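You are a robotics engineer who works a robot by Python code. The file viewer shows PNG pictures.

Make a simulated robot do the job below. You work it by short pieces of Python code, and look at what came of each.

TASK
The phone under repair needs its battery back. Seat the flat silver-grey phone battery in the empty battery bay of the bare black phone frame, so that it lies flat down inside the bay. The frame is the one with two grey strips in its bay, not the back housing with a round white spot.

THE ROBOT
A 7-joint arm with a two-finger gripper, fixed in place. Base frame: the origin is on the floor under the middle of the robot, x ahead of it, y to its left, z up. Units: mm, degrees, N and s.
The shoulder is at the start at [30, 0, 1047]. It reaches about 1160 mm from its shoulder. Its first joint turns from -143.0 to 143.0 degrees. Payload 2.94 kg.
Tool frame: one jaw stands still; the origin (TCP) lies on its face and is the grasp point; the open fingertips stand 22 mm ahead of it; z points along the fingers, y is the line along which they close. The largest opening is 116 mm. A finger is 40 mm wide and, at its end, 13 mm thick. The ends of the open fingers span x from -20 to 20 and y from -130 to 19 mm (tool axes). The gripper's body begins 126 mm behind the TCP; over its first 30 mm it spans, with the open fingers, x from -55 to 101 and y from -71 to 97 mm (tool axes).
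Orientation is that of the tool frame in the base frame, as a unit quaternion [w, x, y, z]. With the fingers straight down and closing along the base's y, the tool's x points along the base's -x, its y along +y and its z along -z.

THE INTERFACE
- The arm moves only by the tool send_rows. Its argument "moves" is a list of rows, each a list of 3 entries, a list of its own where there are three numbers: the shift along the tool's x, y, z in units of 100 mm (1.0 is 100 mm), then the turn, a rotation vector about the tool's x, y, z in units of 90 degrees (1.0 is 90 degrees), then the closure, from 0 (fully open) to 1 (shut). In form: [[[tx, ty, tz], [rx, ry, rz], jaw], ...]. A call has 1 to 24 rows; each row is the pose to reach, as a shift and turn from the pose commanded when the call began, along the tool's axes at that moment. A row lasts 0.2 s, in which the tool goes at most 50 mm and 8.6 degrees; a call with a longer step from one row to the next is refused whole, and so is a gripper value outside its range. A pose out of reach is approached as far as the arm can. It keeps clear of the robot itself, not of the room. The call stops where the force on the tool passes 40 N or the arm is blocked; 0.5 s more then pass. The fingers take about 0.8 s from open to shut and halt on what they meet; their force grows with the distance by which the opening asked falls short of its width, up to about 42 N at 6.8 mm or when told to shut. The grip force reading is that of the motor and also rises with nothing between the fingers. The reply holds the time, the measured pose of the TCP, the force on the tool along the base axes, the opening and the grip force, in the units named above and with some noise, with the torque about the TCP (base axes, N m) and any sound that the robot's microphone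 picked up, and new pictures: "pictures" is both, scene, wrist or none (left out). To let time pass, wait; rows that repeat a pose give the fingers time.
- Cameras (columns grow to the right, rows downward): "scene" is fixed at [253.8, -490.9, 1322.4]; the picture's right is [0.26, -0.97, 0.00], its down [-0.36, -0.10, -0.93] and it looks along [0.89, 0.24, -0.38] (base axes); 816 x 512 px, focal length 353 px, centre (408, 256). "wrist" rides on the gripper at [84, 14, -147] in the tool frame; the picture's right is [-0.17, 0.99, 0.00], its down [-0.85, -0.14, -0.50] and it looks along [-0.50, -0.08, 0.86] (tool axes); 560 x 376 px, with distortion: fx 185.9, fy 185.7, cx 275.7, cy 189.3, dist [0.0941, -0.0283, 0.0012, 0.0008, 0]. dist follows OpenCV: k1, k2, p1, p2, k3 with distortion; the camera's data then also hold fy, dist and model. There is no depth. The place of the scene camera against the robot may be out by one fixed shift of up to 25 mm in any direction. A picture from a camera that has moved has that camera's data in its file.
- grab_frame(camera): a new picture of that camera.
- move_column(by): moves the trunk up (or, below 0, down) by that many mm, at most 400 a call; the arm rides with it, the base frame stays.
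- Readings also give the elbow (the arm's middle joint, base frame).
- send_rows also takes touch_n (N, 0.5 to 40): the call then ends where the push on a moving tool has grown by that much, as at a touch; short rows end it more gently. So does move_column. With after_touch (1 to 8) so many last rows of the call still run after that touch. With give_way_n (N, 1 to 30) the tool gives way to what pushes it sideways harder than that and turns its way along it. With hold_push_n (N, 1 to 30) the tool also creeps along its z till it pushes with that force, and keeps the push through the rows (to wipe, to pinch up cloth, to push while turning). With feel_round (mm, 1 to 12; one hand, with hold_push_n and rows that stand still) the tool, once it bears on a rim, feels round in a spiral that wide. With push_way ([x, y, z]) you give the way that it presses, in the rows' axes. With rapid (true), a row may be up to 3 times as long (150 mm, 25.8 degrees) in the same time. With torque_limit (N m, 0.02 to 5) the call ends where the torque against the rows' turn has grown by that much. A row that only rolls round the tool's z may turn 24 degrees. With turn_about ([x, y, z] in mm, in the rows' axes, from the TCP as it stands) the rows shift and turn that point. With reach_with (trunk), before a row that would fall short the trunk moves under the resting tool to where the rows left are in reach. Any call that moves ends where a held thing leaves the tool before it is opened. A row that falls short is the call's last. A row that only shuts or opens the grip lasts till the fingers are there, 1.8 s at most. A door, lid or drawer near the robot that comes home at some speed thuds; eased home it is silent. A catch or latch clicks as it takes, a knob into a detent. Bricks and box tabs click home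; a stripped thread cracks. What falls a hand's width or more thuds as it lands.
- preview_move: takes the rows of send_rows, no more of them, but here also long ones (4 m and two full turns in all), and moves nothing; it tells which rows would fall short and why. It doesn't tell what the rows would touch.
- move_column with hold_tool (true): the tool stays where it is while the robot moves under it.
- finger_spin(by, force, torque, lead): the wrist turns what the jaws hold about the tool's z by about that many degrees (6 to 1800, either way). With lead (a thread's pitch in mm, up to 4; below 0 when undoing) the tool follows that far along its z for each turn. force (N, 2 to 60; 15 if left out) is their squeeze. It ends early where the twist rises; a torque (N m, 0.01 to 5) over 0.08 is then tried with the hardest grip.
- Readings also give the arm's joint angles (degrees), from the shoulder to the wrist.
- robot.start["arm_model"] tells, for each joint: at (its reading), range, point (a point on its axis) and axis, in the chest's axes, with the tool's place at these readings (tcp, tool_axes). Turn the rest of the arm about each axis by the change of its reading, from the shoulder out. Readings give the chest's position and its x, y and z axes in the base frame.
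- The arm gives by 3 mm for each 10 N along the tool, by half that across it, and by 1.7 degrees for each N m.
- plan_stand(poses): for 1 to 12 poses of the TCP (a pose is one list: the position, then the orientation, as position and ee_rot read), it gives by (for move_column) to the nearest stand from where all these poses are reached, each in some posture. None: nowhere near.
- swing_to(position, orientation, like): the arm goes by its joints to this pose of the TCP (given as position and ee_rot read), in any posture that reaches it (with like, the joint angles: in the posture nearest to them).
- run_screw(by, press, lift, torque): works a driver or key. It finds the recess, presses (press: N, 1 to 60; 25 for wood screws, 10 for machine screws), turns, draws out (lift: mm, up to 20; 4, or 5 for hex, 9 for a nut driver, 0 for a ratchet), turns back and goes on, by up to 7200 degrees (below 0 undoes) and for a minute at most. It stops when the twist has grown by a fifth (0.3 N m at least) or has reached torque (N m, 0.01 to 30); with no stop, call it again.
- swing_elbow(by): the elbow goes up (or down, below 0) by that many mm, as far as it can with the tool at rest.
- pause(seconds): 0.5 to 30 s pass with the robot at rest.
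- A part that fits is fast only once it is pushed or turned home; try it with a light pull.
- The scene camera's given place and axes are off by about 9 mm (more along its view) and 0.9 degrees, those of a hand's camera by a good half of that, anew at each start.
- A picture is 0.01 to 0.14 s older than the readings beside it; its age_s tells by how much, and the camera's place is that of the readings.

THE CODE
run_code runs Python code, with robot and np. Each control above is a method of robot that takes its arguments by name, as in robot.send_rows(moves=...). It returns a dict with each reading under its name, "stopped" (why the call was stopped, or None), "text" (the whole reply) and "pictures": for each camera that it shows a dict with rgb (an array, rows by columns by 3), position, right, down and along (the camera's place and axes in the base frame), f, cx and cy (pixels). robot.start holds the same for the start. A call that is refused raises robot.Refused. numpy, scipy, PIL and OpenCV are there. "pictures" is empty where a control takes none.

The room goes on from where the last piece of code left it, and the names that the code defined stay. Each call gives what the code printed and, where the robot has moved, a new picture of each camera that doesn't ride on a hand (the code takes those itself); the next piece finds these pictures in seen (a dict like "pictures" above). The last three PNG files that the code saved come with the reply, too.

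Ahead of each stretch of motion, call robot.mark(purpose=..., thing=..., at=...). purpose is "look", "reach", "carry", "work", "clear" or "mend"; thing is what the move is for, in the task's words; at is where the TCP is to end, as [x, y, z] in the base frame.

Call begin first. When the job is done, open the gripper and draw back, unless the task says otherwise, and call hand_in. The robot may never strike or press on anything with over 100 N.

Request:
begin()

```text
The code runs in /workdir/runs/start0.
t: 0.0
position: [515.3, 87.8, 1057.2]
ee_rot: [0.0, 0.0, 1.0, 0.001]
ft_force: [0.5, 0.8, 0.5]
wrist_torque: [0.04, -0.01, -0.03]
opening: 116.1
gripper_force: 0.0
joint angles: [-13.1, 9.1, 3.0, 23.0, -6.1, 20.3, 13.3]
elbow: [337.3, 44.9, 1500.7]
trunk travel left (down, up): [-225.0, 265.0]
chest position: [1.4, 0.1, 1130.9]
chest axes: [[1.0, -0.0002, -0.0017], [0.0002, 1.0, -0.0003], [0.0017, 0.0003, 1.0]]
at 0 s; pictures: scene
```

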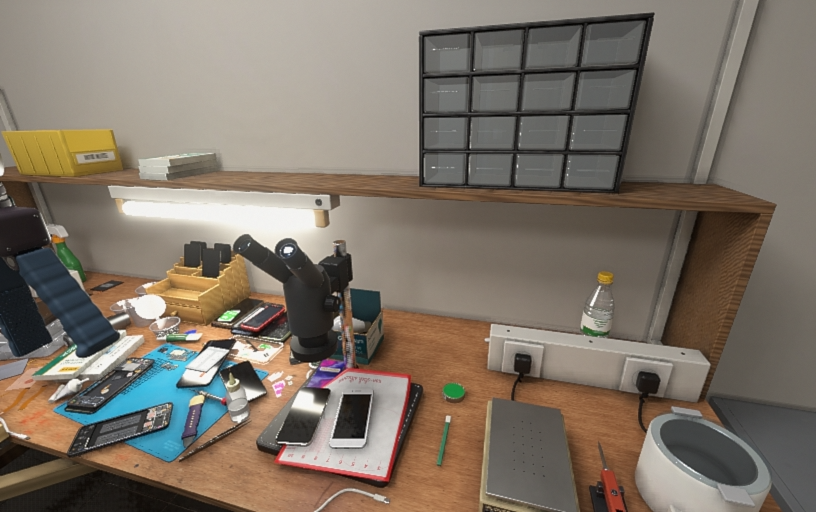

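```python
from PIL import Image
import cv2
print(robot.start.keys())
for k,v in robot.start.items():
    if k not in('pictures',): print(k, v)
s=robot.grab_frame(camera='scene'); w=robot.grab_frame(camera='wrist')
print(s.keys())
S=s['pictures']['scene']; W=w['pictures']['wrist']
print({k:v for k,v in S.items() if k!='rgb'}); print({k:v for k,v in W.items() if k!='rgb'})
def save(a,name,box=None,z=1):
    im=Image.fromarray(a)
    if box: im=im.crop(box)
    im=im.resize((int(im.width*z),int(im.height*z)),Image.BICUBIC); im.save(name)
save(S['rgb'],'s0.png',(0,290,300,490),4)
save(W['rgb'],'w0.png',None,2.4)
```

```text
dict_keys(['stopped', 'text', 't', 'position', 'ee_rot', 'ft_force', 'wrist_torque', 'opening', 'gripper_force', 'joint angles', 'elbow', 'trunk travel left (down, up)', 'chest position', 'chest axes', 'pictures', 'arm_model'])
stopped None
text t: 0.0
position: [515.3, 87.8, 1057.2]
ee_rot: [0.0, 0.0, 1.0, 0.001]
ft_force: [0.5, 0.8, 0.5]
wrist_torque: [0.04, -0.01, -0.03]
opening: 116.1
gripper_force: 0.0
joint angles: [-13.1, 9.1, 3.0, 23.0, -6.1, 20.3, 13.3]
elbow: [337.3, 44.9, 1500.7]
trunk travel left (down, up): [-225.0, 265.0]
chest position: [1.4, 0.1, 1130.9]
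chest axes: [[1.0, -0.0002, -0.0017], [0.0002, 1.0, -0.0003], [0.0017, 0.0003, 1.0]]
t 0.0
position [515.3, 87.8, 1057.2]
ee_rot [0.0, 0.0, 1.0, 0.001]
ft_force [0.5, 0.8, 0.5]
wrist_torque [0.04, -0.01, -0.03]
opening 116.1
gripper_force 0.0
joint angles [-13.1, 9.1, 3.0, 23.0, -6.1, 20.3, 13.3]
elbow [337.3, 44.9, 1500.7]
trunk travel left (down, up) [-225.0, 265.0]
chest position [1.4, 0.1, 1130.9]
chest axes [[1.0, -0.0002, -0.0017], [0.0002, 1.0, -0.0003], [0.0017, 0.0003, 1.0]]
arm_model {'at': [-13.08, 9.07, 2.99, 22.98, -6.08, 20.29, 13.33], 'range': [[-141.0, 141.0], [-24.0, 37.0], [-36.0, 36.0], [-17.0, 37.0], [-164.0, 164.0], [-39.0, 39.0], [-172.0, 172.0]], 'point': [[28.3, -0.3, -84.0], [59.0, 6.9, 133.2], [120.3, 17.5, 254.5], [335.4, 45.8, 370.7], [393.4, 59.5, 337.6], [511.6, 87.5, 192.5], [511.8, 87.5, 132.5]], 'axis': [[0.0017, 0.0003, -1.0], [-0.6791, 2.9221, -0.0003], [1.7341, 0.4029, -0.9113], [-0.7159, 3.918, 0.37], [0.8511, 0.2013, -0.485], [-0.6908, 2.9194, -0.0004], [0.002, 0.0003, -1.0]], 'slides': [False, False, False, False, False, False, False], 'tcp': [512.2, 87.6, -70.5], 'tool_axes': [[-1.0, 0.0002, -0.002], [0.0002, 1.0, 0.0003], [0.002, 0.0003, -1.0]]}
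dict_keys(['stopped', 'text', 'taken', 'pictures'])
{'position': array([ 253.8, -490.9, 1322.4]), 'right': array([ 0.2617, -0.9651,  0.    ]), 'down': array([-0.3631, -0.0985, -0.9265]), 'along': array([ 0.8942,  0.2425, -0.3762]), 'f': 353.1, 'cx': 408.0, 'cy': 256.0, 'age_s': 0.084}
{'position': array([ 432.5,  102.1, 1204.6]), 'right': array([ 0.1655,  0.9862, -0.0017]), 'down': array([ 0.8523, -0.1422,  0.5032]), 'along': array([ 0.4961, -0.0847, -0.8641]), 'f': 185.9, 'cx': 275.7, 'cy': 189.3, 'fy': 185.7, 'dist': array([ 0.0941, -0.0283,  0.0012,  0.0008,  0.    ]), 'model': 'radial', 'age_s': 0.029}
at 0 s; pictures: s0.png, w0.png
```

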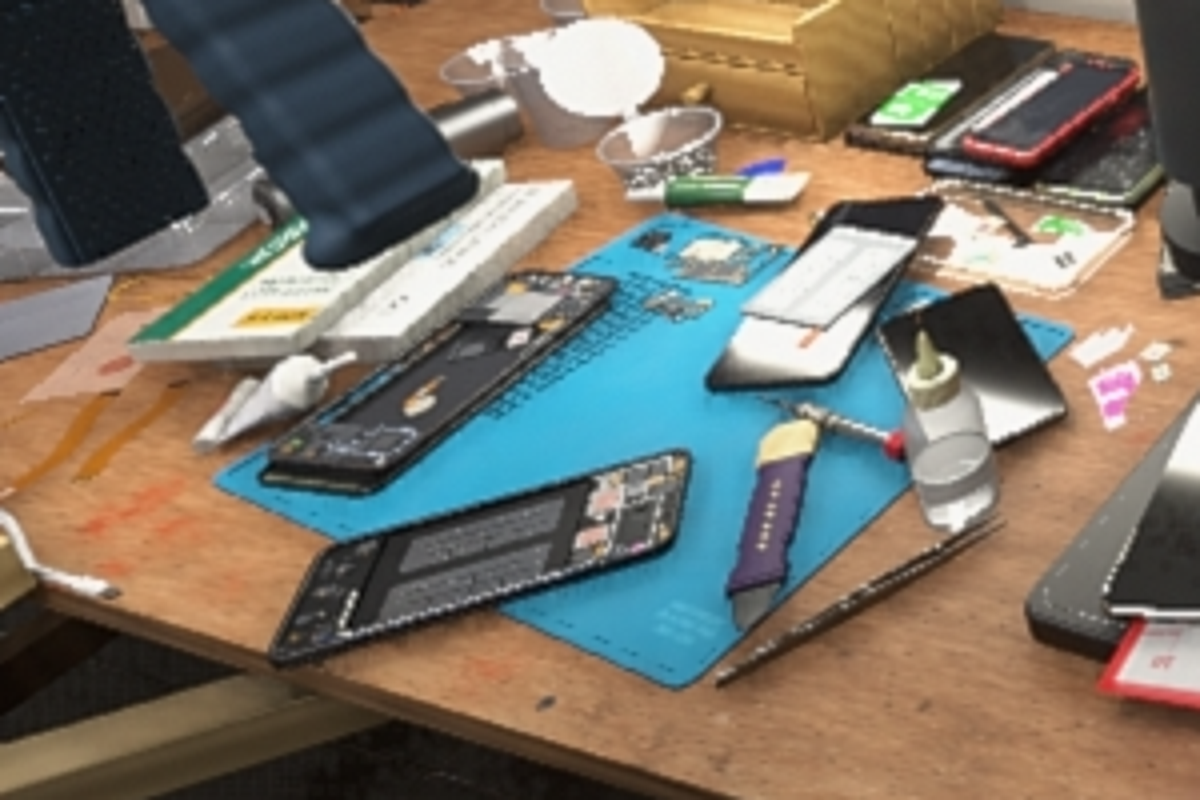

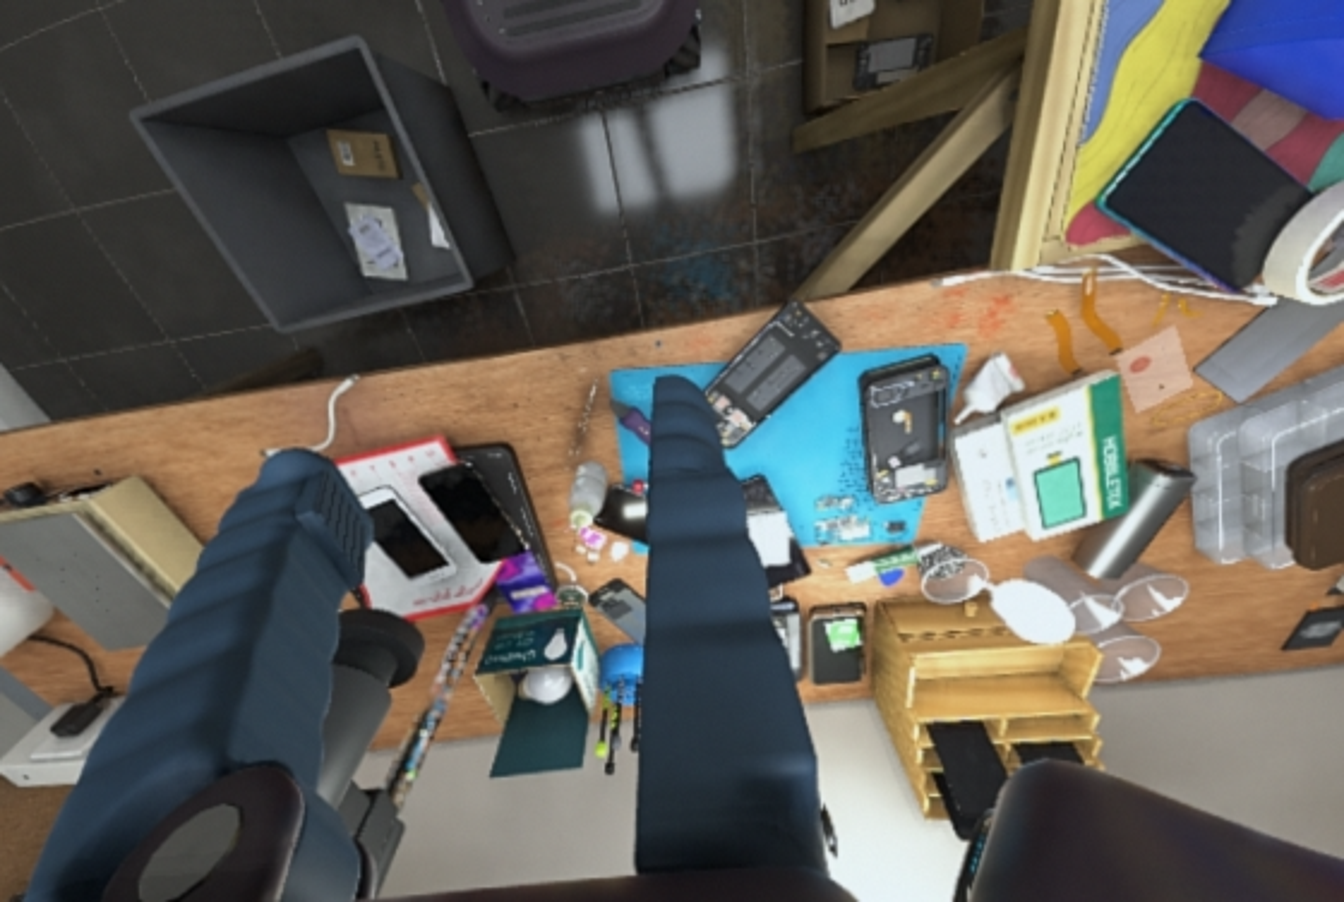

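```python
def avg(cam,n=8):
    ps=[robot.grab_frame(camera=cam)['pictures'][cam] for i in range(n)]
    P=dict(ps[-1]); P['rgb']=np.clip(np.mean([p['rgb'].astype(float) for p in ps],0),0,255).astype(np.uint8)
    return P
S=avg('scene'); W=avg('wrist'); S0=S; W0=W
save(S['rgb'],'s0.png',(160,325,280,415),10)
save(W['rgb'],'w0.png',(270,110,420,260),7)
save(S['rgb'],'s1.png',(55,345,195,465),8)
```

```text
at 0 s; pictures: s0.png, w0.png, s1.png
```

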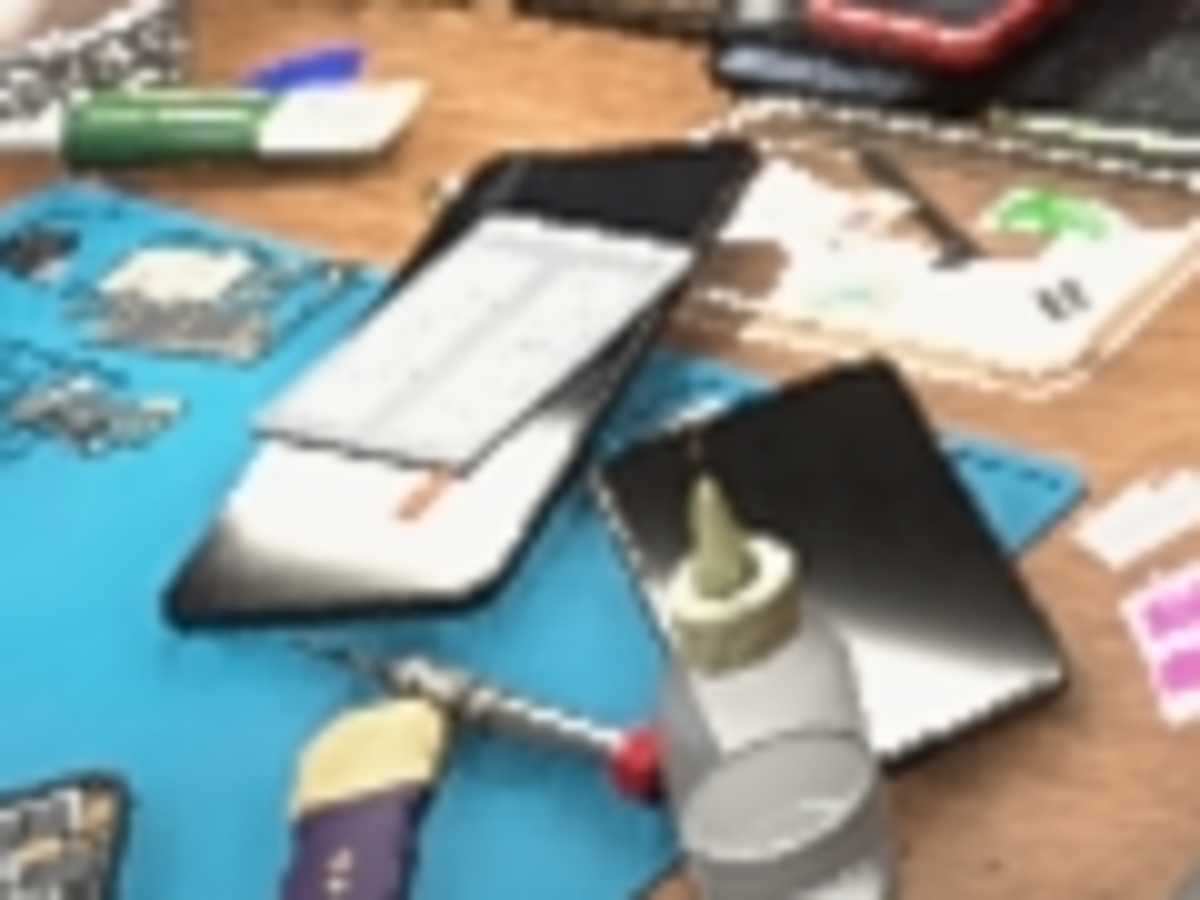

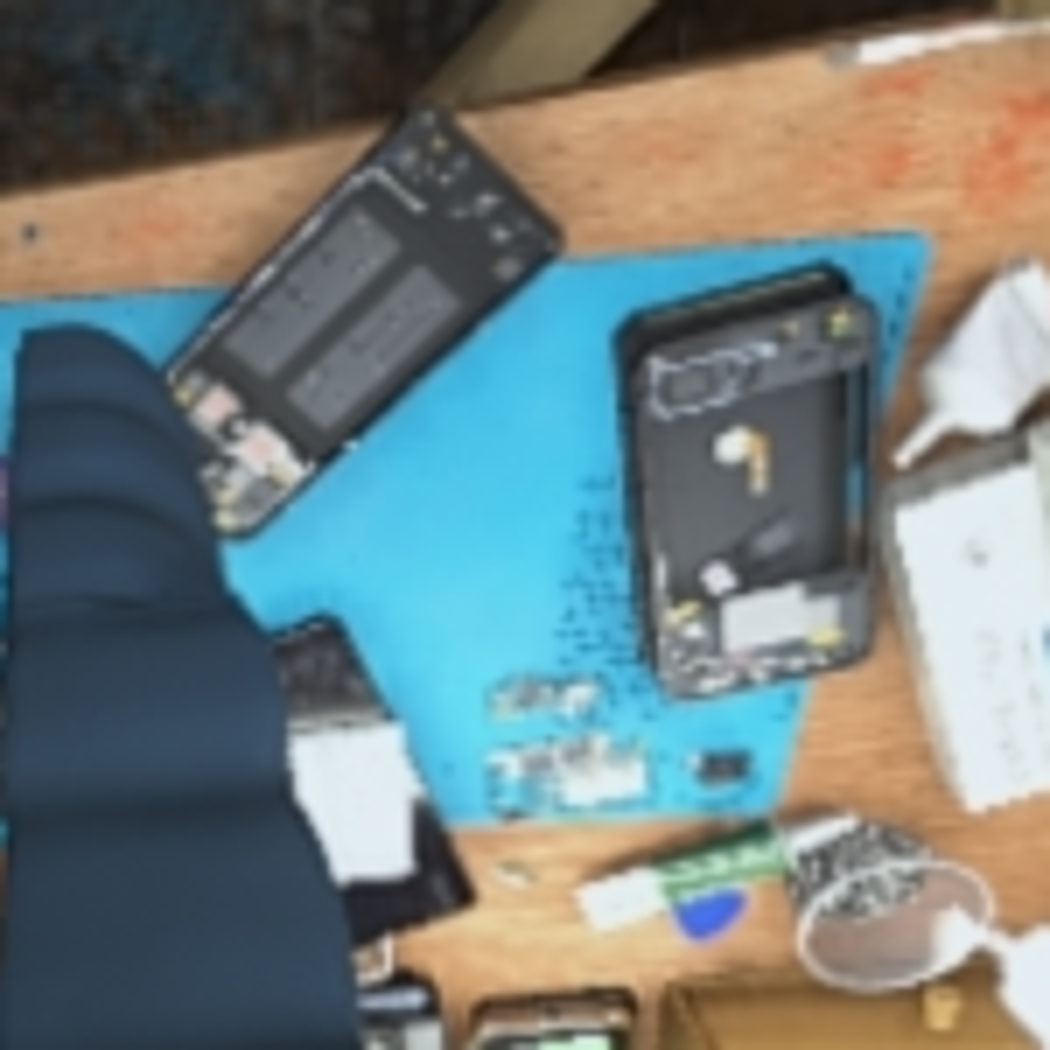

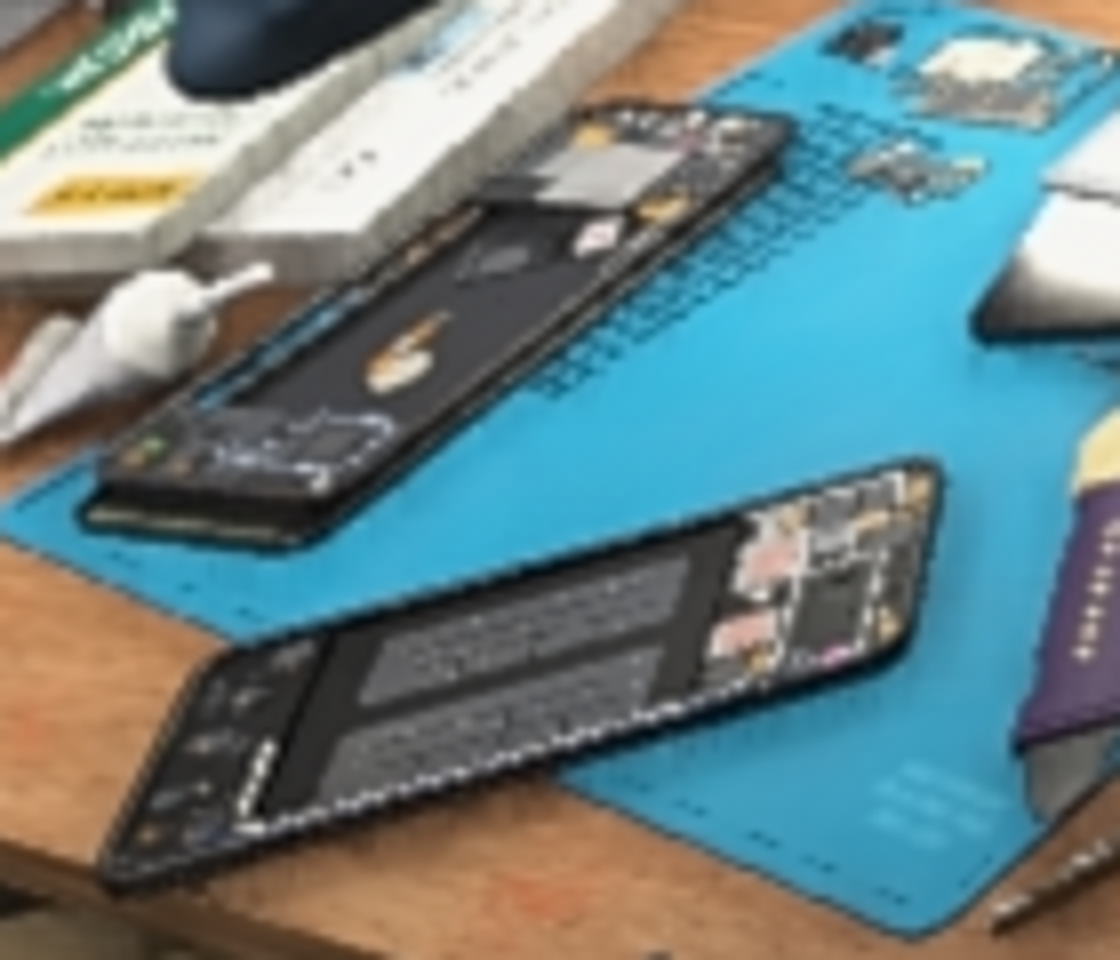

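```python
from scipy.spatial.transform import Rotation as Rot
def ray(P,u,v):
    if 'dist' in P:
        K=np.array([[P['f'],0,P['cx']],[0,P['fy'],P['cy']],[0,0,1]])
        x,y=cv2.undistortPointsIter(np.array([[[u,v]]],float),K,np.array(P['dist']),None,None,(3,50,1e-9))[0,0]
    else: x,y=(u-P['cx'])/P['f'],(v-P['cy'])/P['f']
    d=x*np.array(P['right'])+y*np.array(P['down'])+np.array(P['along'])
    return np.array(P['position'],float),d/np.linalg.norm(d)
def proj(P,X):
    X=np.atleast_2d(X)-np.array(P['position'])
    x=X@P['right']/(X@P['along']); y=X@P['down']/(X@P['along'])
    if 'dist' in P:
        k1,k2,p1,p2,k3=P['dist']; r2=x*x+y*y; c=1+k1*r2+k2*r2*r2
        x,y=x*c+2*p1*x*y+p2*(r2+2*x*x), y*c+p1*(r2+2*y*y)+2*p2*x*y
    return np.stack([P['cx']+P['f']*x,P['cy']+P.get('fy',P['f'])*y],1)
def onz(P,u,v,z):
    o,d=ray(P,u,v); return o+d*(z-o[2])/d[2]
def tri(*obs):
    A=np.zeros((3,3));b=np.zeros(3);rs=[]
    for P,u,v in obs:
        o,d=ray(P,u,v);M=np.eye(3)-np.outer(d,d);A+=M;b+=M@o;rs.append((o,M))
    X=np.linalg.solve(A,b); return X,[round(float(np.linalg.norm(M@(X-o))),1) for o,M in rs]
np.set_printoptions(precision=1,suppress=True)
for n,a,b in [('matNL',(54,410.5),(402.9,143.1)),('matNR',(170.3,462.5),(254.2,155)),('matFL',(167.5,343),(381.1,226)),('frameN',(67.9,455.6),(330.7,124.7)),('frameL',(81.5,426.5),(350.5,144.3)),('frameF',(172,402.7),(303.5,187)),('batNL',(185.5,368.2),(327.6,213.4)),('batFL',(209,346.5),(329.1,234.7))]:
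    print(n,*tri((S,*a),(W,*b)))
```

```text
matNL [616.5 387.4 734.9] [6.5, 6.5]
matNR [573.8  23.6 757.6] [8.0, 8.0]
matFL [868.2 356.9 743.7] [10.2, 10.2]
frameN [535.4 211.7 755.9] [6.4, 6.4]
frameL [588.6 256.8 756.8] [6.7, 6.7]
frameF [682.2 135.5 762.3] [8.3, 8.3]
batNL [775.8 194.4 767.1] [10.1, 10.1]
batFL [848.6 193.2 777.5] [9.9, 9.9]
at 0 s; pictures: none, as the robot has not moved
```

```python
for n,u,v in [('backedge',400,309),('backedgeL',90,272),('sidepanel foot',708,400),('microscope pole foot',350,372),('bottle',240,418),('organizer front',205,325),('bat',210,360)]:
    print(n,onz(S,u,v,750))
def onx(P,u,v,x):
    o,d=ray(P,u,v); return o+d*(x-o[0])/d[0]
for x in (850,900,950,1000):
    print(x,'shelf front', onx(S,775,207,x),onx(S,330,190,x),onx(S,10,178,x), 'lamp',onx(S,330,215,x),onx(S,120,210,x))
for x in (700,750,800,850):
    print(x,'eyepiece',onx(S,243,243,x),onx(S,288,248,x),'lens',onx(S,312,350,x))
def ortho(P,z,x0,x1,y0,y1,s=2):
    xs=np.arange(x1,x0,-1/s); ys=np.arange(y1,y0,-1/s)
    X,Y=np.meshgrid(xs,ys,indexing='ij'); pts=np.stack([X.ravel(),Y.ravel(),np.full(X.size,z)],1)
    uv=proj(P,pts).astype(np.float32)-0.5
    return cv2.remap(P['rgb'],uv[:,0].reshape(X.shape),uv[:,1].reshape(X.shape),cv2.INTER_CUBIC)
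a=ortho(S,755,480,980,-100,450,1.4); b=ortho(W,755,480,980,-100,450,1.4)
save(np.hstack([a,b]),'o.png')
save(S['rgb'],'s1.png',(0,190,200,380),5)
save(W['rgb'],'w1.png',(0,140,360,376),3.5)
```

```text
backedge [1180.  -213.6  750. ]
backedgeL [1132.6 1024.6  750. ]
sidepanel foot [ 989.  -959.8  750. ]
microscope pole foot [ 869.4 -180.8  750. ]
bottle [684.6 -21.9 750. ]
organizer front [944.9 308.4 750. ]
bat [818.6 174.6 750. ]
850 shelf front [ 850.  -856.9 1201. ] [ 850.  -178.3 1188.5] [ 850.   695.5 1171.9] lamp [ 850.  -173.9 1140.1] [ 850.   362.8 1113.2]
900 shelf front [ 900.  -887.6 1190.9] [ 900.  -152.1 1177.3] [ 900.   795.  1159.3] lamp [ 900.  -147.3 1124.8] [ 900.   434.4 1095.6]
950 shelf front [ 950.  -918.3 1180.7] [ 950.  -125.9 1166.1] [ 950.   894.6 1146.6] lamp [ 950.  -120.7 1109.5] [ 950.   506.  1078.1]
1000 shelf front [1000.  -949.  1170.5] [1000.   -99.7 1154.9] [1000.   994.1 1134. ] lamp [1000.   -94.1 1094.2] [1000.   577.6 1060.5]
700 eyepiece [ 700.   -94.8 1128. ] [ 700.  -176.8 1127.6] lens [ 700.  -196.9  939.8]
750 eyepiece [ 750.   -50.4 1106.2] [ 750.  -141.6 1105.7] lens [ 750.  -163.9  896.9]
800 eyepiece [ 800.    -6.  1084.5] [ 800.  -106.4 1083.9] lens [ 800.  -131.   854.1]
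850 eyepiece [ 850.    38.4 1062.7] [ 850.   -71.2 1062.1] lens [850.  -98.  811.2]
at 0 s; pictures: o.png, s1.png, w1.png
```

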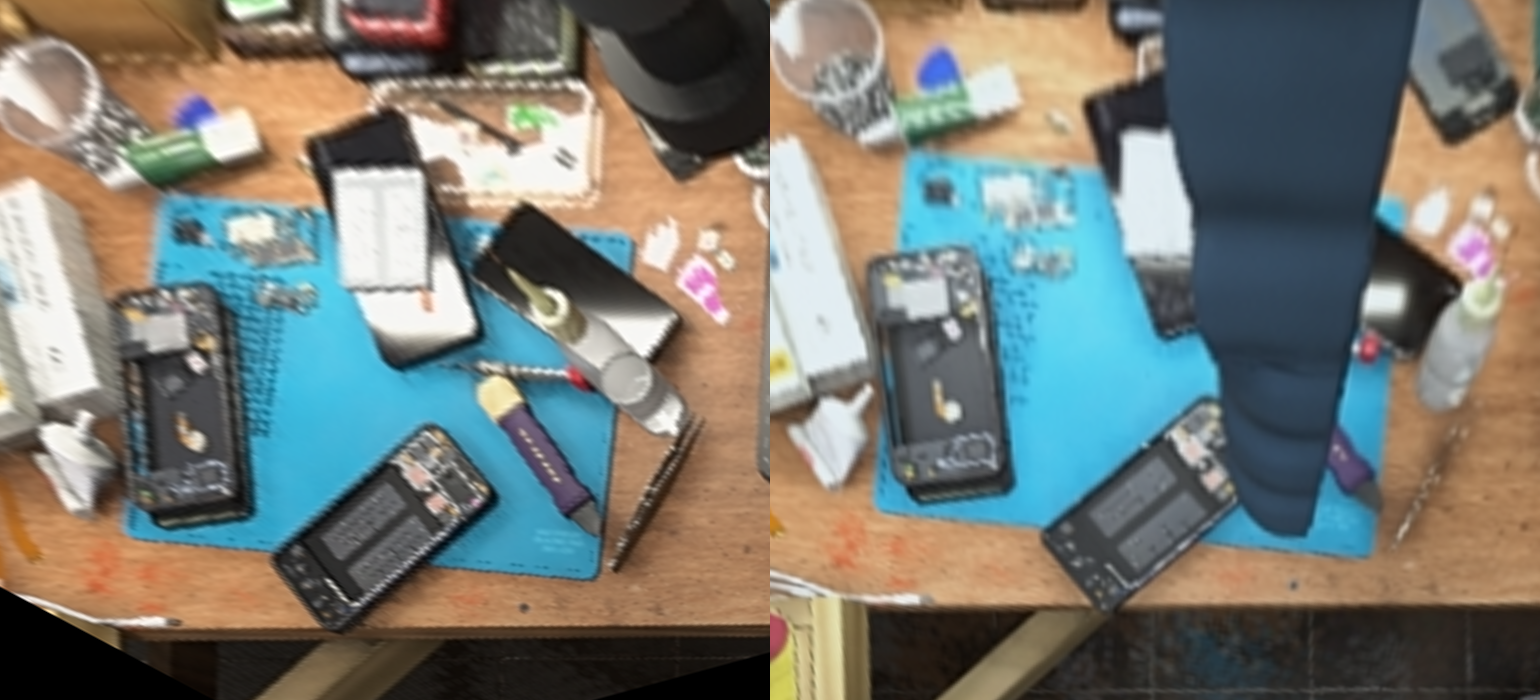

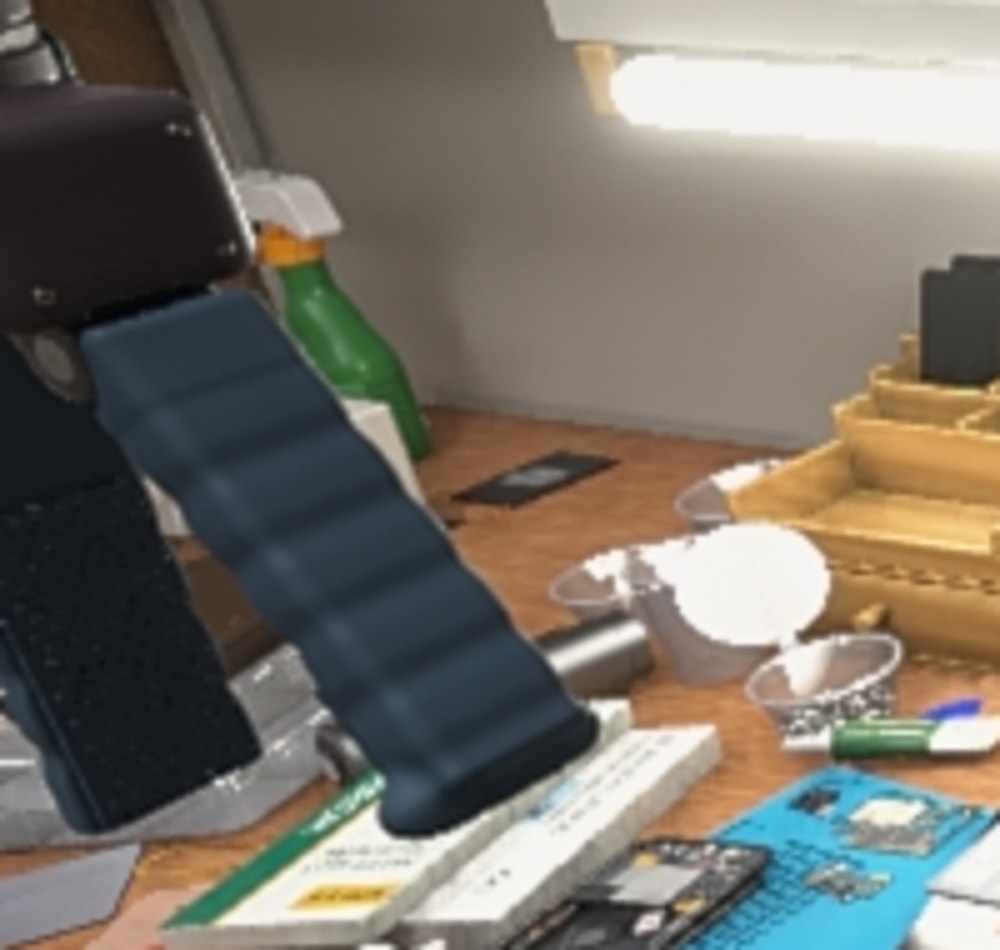

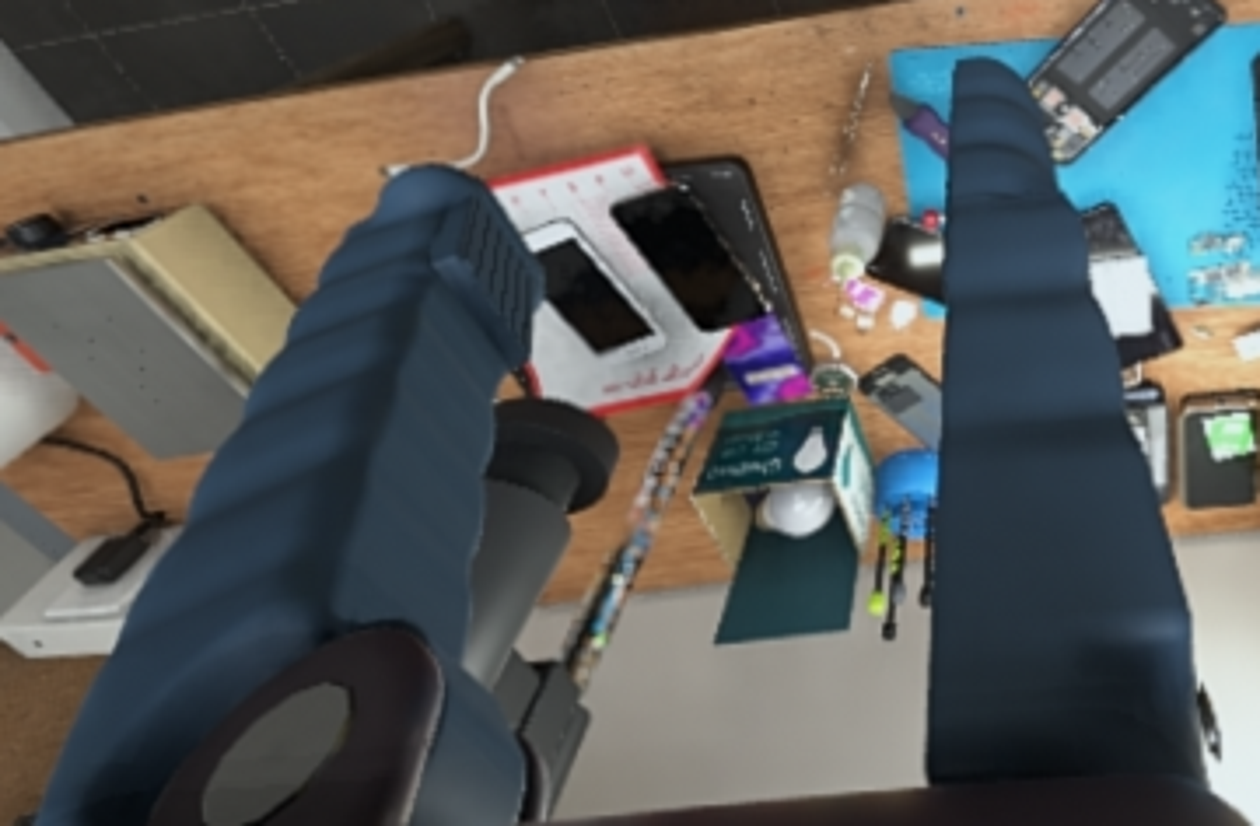

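```python
def RR(q): return Rot.from_quat([q[1],q[2],q[3],q[0]]).as_matrix()
p0=np.array(robot.start['position']); R0=RR(robot.start['ee_rot'])
def toolcam(P,p,R):
    Q=dict(P); Q['position']=R.T@(np.array(P['position'])-p)
    for k in('right','down','along'): Q[k]=R.T@np.array(P[k])
    return Q
WT=toolcam(W,p0,R0); ST=toolcam(S,p0,R0)
np.set_printoptions(precision=3,suppress=True)
print({k:v for k,v in WT.items() if k!='rgb'})
np.set_printoptions(precision=1,suppress=True)
for n,u,v in [('mov tip',435,165),('mov tip in',470,175),('mov tip out',390,180),('pad top',478,185),('pad near root',435,262),('pad near root2',450,255),('pivot',280,750),('fix tip in',955,63),('fix tip',985,58),('fix tip out',1020,75),('fix root in',928,780),('fix root out',1200,780)]:
    print(n,[onx(WT,u/3.5,140+v/3.5,x) for x in (15,20,25)])
for n,u,v in [('pad far',543,268),('pad far root',528,362)]:
    print(n,[onx(WT,u/3.5,140+v/3.5,x) for x in (-15,-20,-25)])
print(proj(ST,np.array([[20,0,22],[-20,0,22],[20,-116,22],[-20,-116,22],[20,-130,0],[-20,-130,0]])))
save(W['rgb'],'w1.png',(80,160,180,260),10)
save(W['rgb'],'w2.png',(240,140,340,240),10)
```

```text
{'position': array([  82.8  ,   14.595, -147.371]), 'right': array([-0.166,  0.986,  0.004]), 'down': array([-0.852, -0.141, -0.503]), 'along': array([-0.496, -0.086,  0.864]), 'f': 185.9, 'cx': 275.7, 'cy': 189.3, 'fy': 185.7, 'dist': array([ 0.094, -0.028,  0.001,  0.001,  0.   ]), 'model': 'radial', 'age_s': 0.029}
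mov tip [array([  15. , -147.5,   17.3]), array([  20. , -135.5,    5.1]), array([  25. , -123.6,   -7. ])]
mov tip in [array([  15. , -130.4,    7. ]), array([  20. , -119.7,   -4.4]), array([  25. , -109. ,  -15.8])]
mov tip out [array([  15. , -155.6,   11.4]), array([  20. , -143.1,   -0.3]), array([  25. , -130.5,  -12. ])]
pad top [array([  15. , -123.5,   -0. ]), array([  20. , -113.4,  -10.9]), array([  25. , -103.2,  -21.7])]
pad near root [array([  15. , -109. ,  -34.7]), array([ 20. , -99.9, -43. ]), array([ 25. , -90.8, -51.4])]
pad near root2 [array([  15. , -107.2,  -32.8]), array([ 20. , -98.3, -41.2]), array([ 25. , -89.3, -49.7])]
pivot [array([  15. ,  -61.8, -118.1]), array([  20. ,  -56.2, -120.3]), array([  25. ,  -50.5, -122.4])]
fix tip in [array([15. , -0.5, 36.3]), array([20. ,  0.7, 22.7]), array([25. ,  1.8,  9.2])]
fix tip [array([15. ,  8.6, 36.5]), array([20. ,  9. , 22.9]), array([25. ,  9.4,  9.3])]
fix tip out [array([15. , 17.8, 19.2]), array([20. , 17.5,  6.9]), array([25. , 17.3, -5.4])]
fix root in [array([  15. ,    0.1, -124.4]), array([  20. ,    1.2, -126.1]), array([  25. ,    2.3, -127.8])]
fix root out [array([  15. ,   21.1, -125.3]), array([  20. ,   20.6, -126.9]), array([  25. ,   20.1, -128.6])]
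pad far [array([ -15. , -123.8,    3.3]), array([ -20. , -130.8,   11. ]), array([ -25. , -137.9,   18.7])]
pad far root [array([ -15. , -104.4,  -35.1]), array([ -20. , -110.5,  -29.3]), array([ -25. , -116.5,  -23.6])]
[[ 31.3 348.3]
 [ 65.7 331.5]
 [ 97.7 363.7]
 [129.1 344.6]
 [100.5 350.8]
 [132.4 332.3]]
at 0 s; pictures: w1.png, w2.png
```

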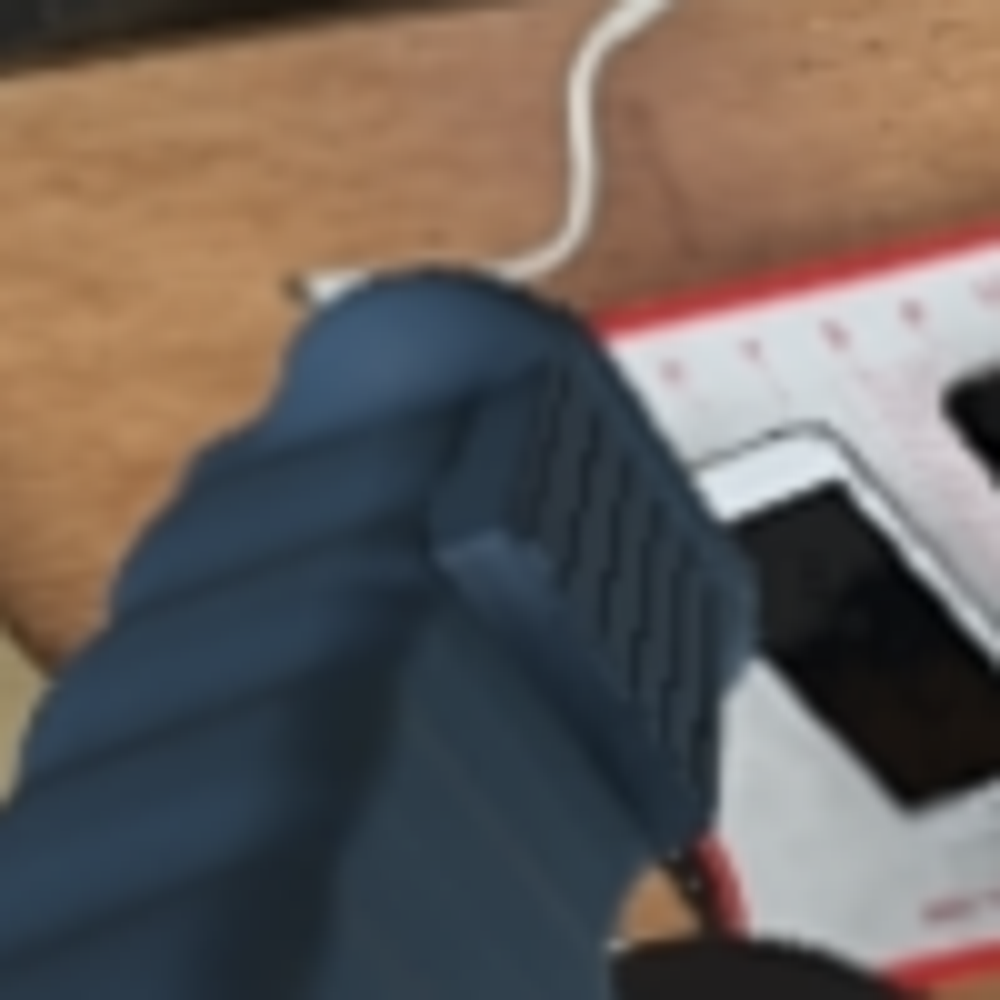

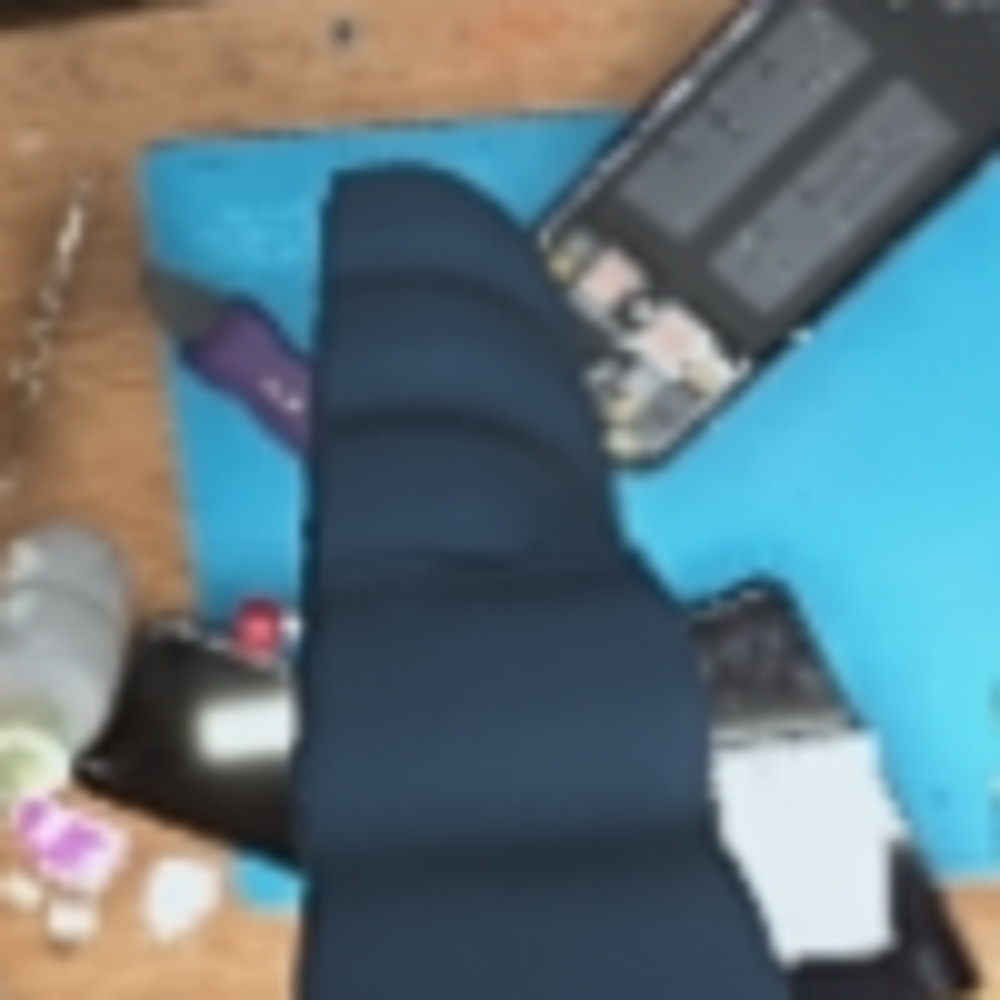

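```python
st=dict(p=p0.copy(),R=R0.copy(),jaw=0.0,last=robot.start)
def Rdown(yaw):  # fingers down, turned by yaw about base z
    return Rot.from_euler('z',yaw,degrees=True).as_matrix()@np.diag([-1.,1,-1])
def mkrows(poses,jaws):
    p,R=st['p'],st['R']
    return [[(R.T@(q-p)/100).tolist(),(Rot.from_matrix(R.T@Q).as_rotvec(degrees=True)/90).tolist(),float(j)] for (q,Q),j in zip(poses,jaws)]
def upd(r):
    st['last']=r; st['p']=np.array(r['position'],float); st['R']=RR(r['ee_rot'])
    print({k:r.get(k) for k in('t','stopped','position','ee_rot','ft_force','wrist_torque','opening','gripper_force','joint angles')})
def go(p,R=None,jaw=None,n=None,ctrl=None,ease=True,dry=False,**kw):
    p=np.array(p,float); R=st['R'] if R is None else R; jaw=st['jaw'] if jaw is None else jaw
    rv=Rot.from_matrix(st['R'].T@R).as_rotvec()
    if n is None: n=int(max(2,np.ceil(np.linalg.norm(p-st['p'])/24),np.ceil(np.degrees(np.linalg.norm(rv))/5)))
    poses=[];jaws=[]
    for i in range(1,n+1):
        t=i/n; s=(3*t*t-2*t**3) if ease else t
        if ctrl is None: q=st['p']+(p-st['p'])*s
        else: q=(1-s)**2*st['p']+2*s*(1-s)*np.array(ctrl,float)+s*s*p
        poses.append((q,st['R']@Rot.from_rotvec(rv*s).as_matrix())); jaws.append(st['jaw']+(jaw-st['jaw'])*s)
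    rows=mkrows(poses,jaws)
    if dry: return robot.preview_move(moves=rows)['text']
    r=robot.send_rows(moves=rows,**kw); st['jaw']=jaw; upd(r); return r
views=[]
def look(n=6):
    P=avg('wrist',n); P['tcp']=st['p'].copy(); P['R']=st['R'].copy(); P['open']=st['last']['opening']; views.append(P); return P
W0['tcp']=p0;W0['R']=R0;W0['open']=116.1;views.append(W0)
print(go([815,197,795],Rdown(0),dry=True))
robot.mark(purpose='reach',thing='phone battery',at=[815,197,790])
go([655,180,880],Rdown(0),jaw=0.33,ctrl=[570,135,940])
W1=look()
save(W1['rgb'],'w1.png',None,2.4)
```

```text
would fall short: row 13, 14, 15, 16, 17, 18 (row 13: the arm can't take that pose from this posture; short by 20.0 mm and 0.0 degrees; no clear posture reaches the last pose from here; it does with the tool turned by [21.0, -21.0, 0.0] degrees about the base axes; with reach_with the robot looks for a place from which the rows are in reach)
{'t': 3.4, 'stopped': None, 'position': [653.3, 180.0, 882.7], 'ee_rot': [0.0, -0.001, 1.0, -0.002], 'ft_force': [-0.4, -0.7, 0.0], 'wrist_torque': [-0.02, 0.01, 0.01], 'opening': 76.8, 'gripper_force': 0.0, 'joint angles': [-18.9, 22.1, 2.0, 12.7, -2.2, 21.0, 16.0]}
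at 3 s; pictures: scene, w1.png
```

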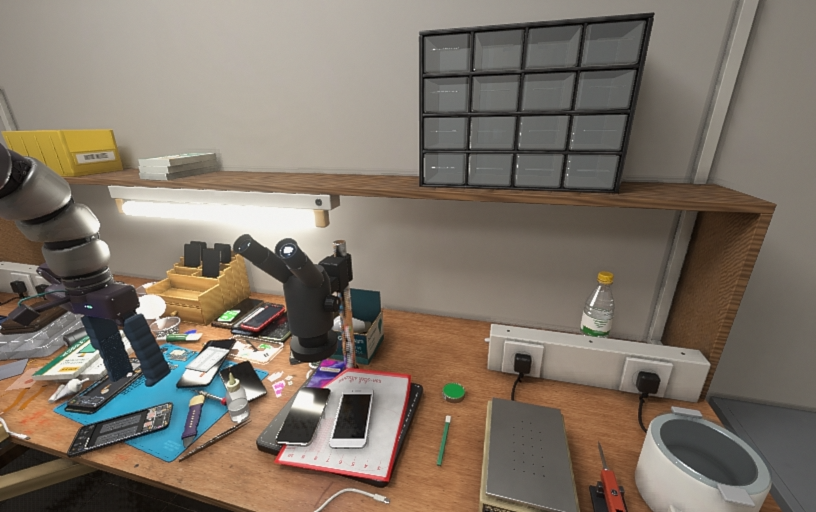

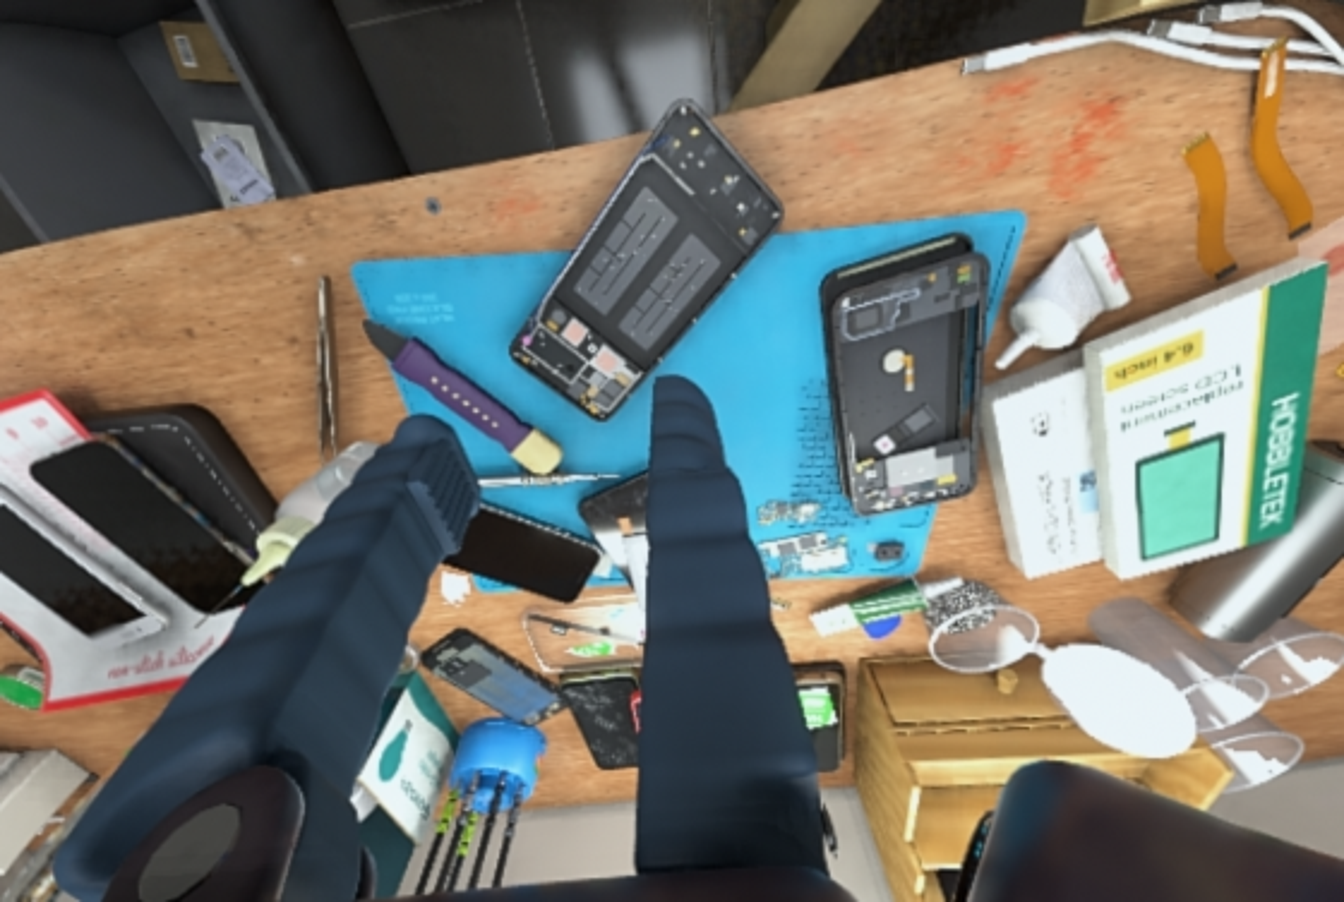

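```python
def quat(R):
    x,y,z,w=Rot.from_matrix(R).as_quat(); return [w,x,y,z]
poses=[[815,197,785]+quat(Rdown(0)),[825,197,830]+quat(Rdown(0)),[630,205,780]+quat(Rdown(-49)),[630,205,860]+quat(Rdown(-49))]
print(robot.plan_stand(poses=poses)['text'])
print(robot.plan_stand(poses=poses+[[580,160,780]+quat(Rdown(131))])['text'])
print(robot.plan_stand(poses=poses+[[860,197,775]+quat(Rdown(0))])['text'])
print(st['last']['text'])
save(W1['rgb'],'w1.png',(200,30,340,185),7)
save(W1['rgb'],'w2.png',(130,150,310,290),6)
save(seen['scene']['rgb'],'s1.png',(60,270,200,400),7)
```

```text
by: None
by: None
by: None
t: 3.4
position: [653.3, 180.0, 882.7]
ee_rot: [0.0, -0.001, 1.0, -0.002]
ft_force: [-0.4, -0.7, 0.0]
wrist_torque: [-0.02, 0.01, 0.01]
opening: 76.8
gripper_force: 0.0
joint angles: [-18.9, 22.1, 2.0, 12.7, -2.2, 21.0, 16.0]
elbow: [472.2, 132.6, 1317.0]
joints allow a turn about the tool's z of: [170.0, -190.0]
trunk travel left (down, up): [-225.0, 265.0]
chest position: [2.5, 1.6, 1130.4]
chest axes: [[1.0, 0.0, -0.0022], [0.0, 1.0, -0.0007], [0.0022, 0.0007, 1.0]]
at 3 s; pictures: scene, w1.png, w2.png, s1.png
```

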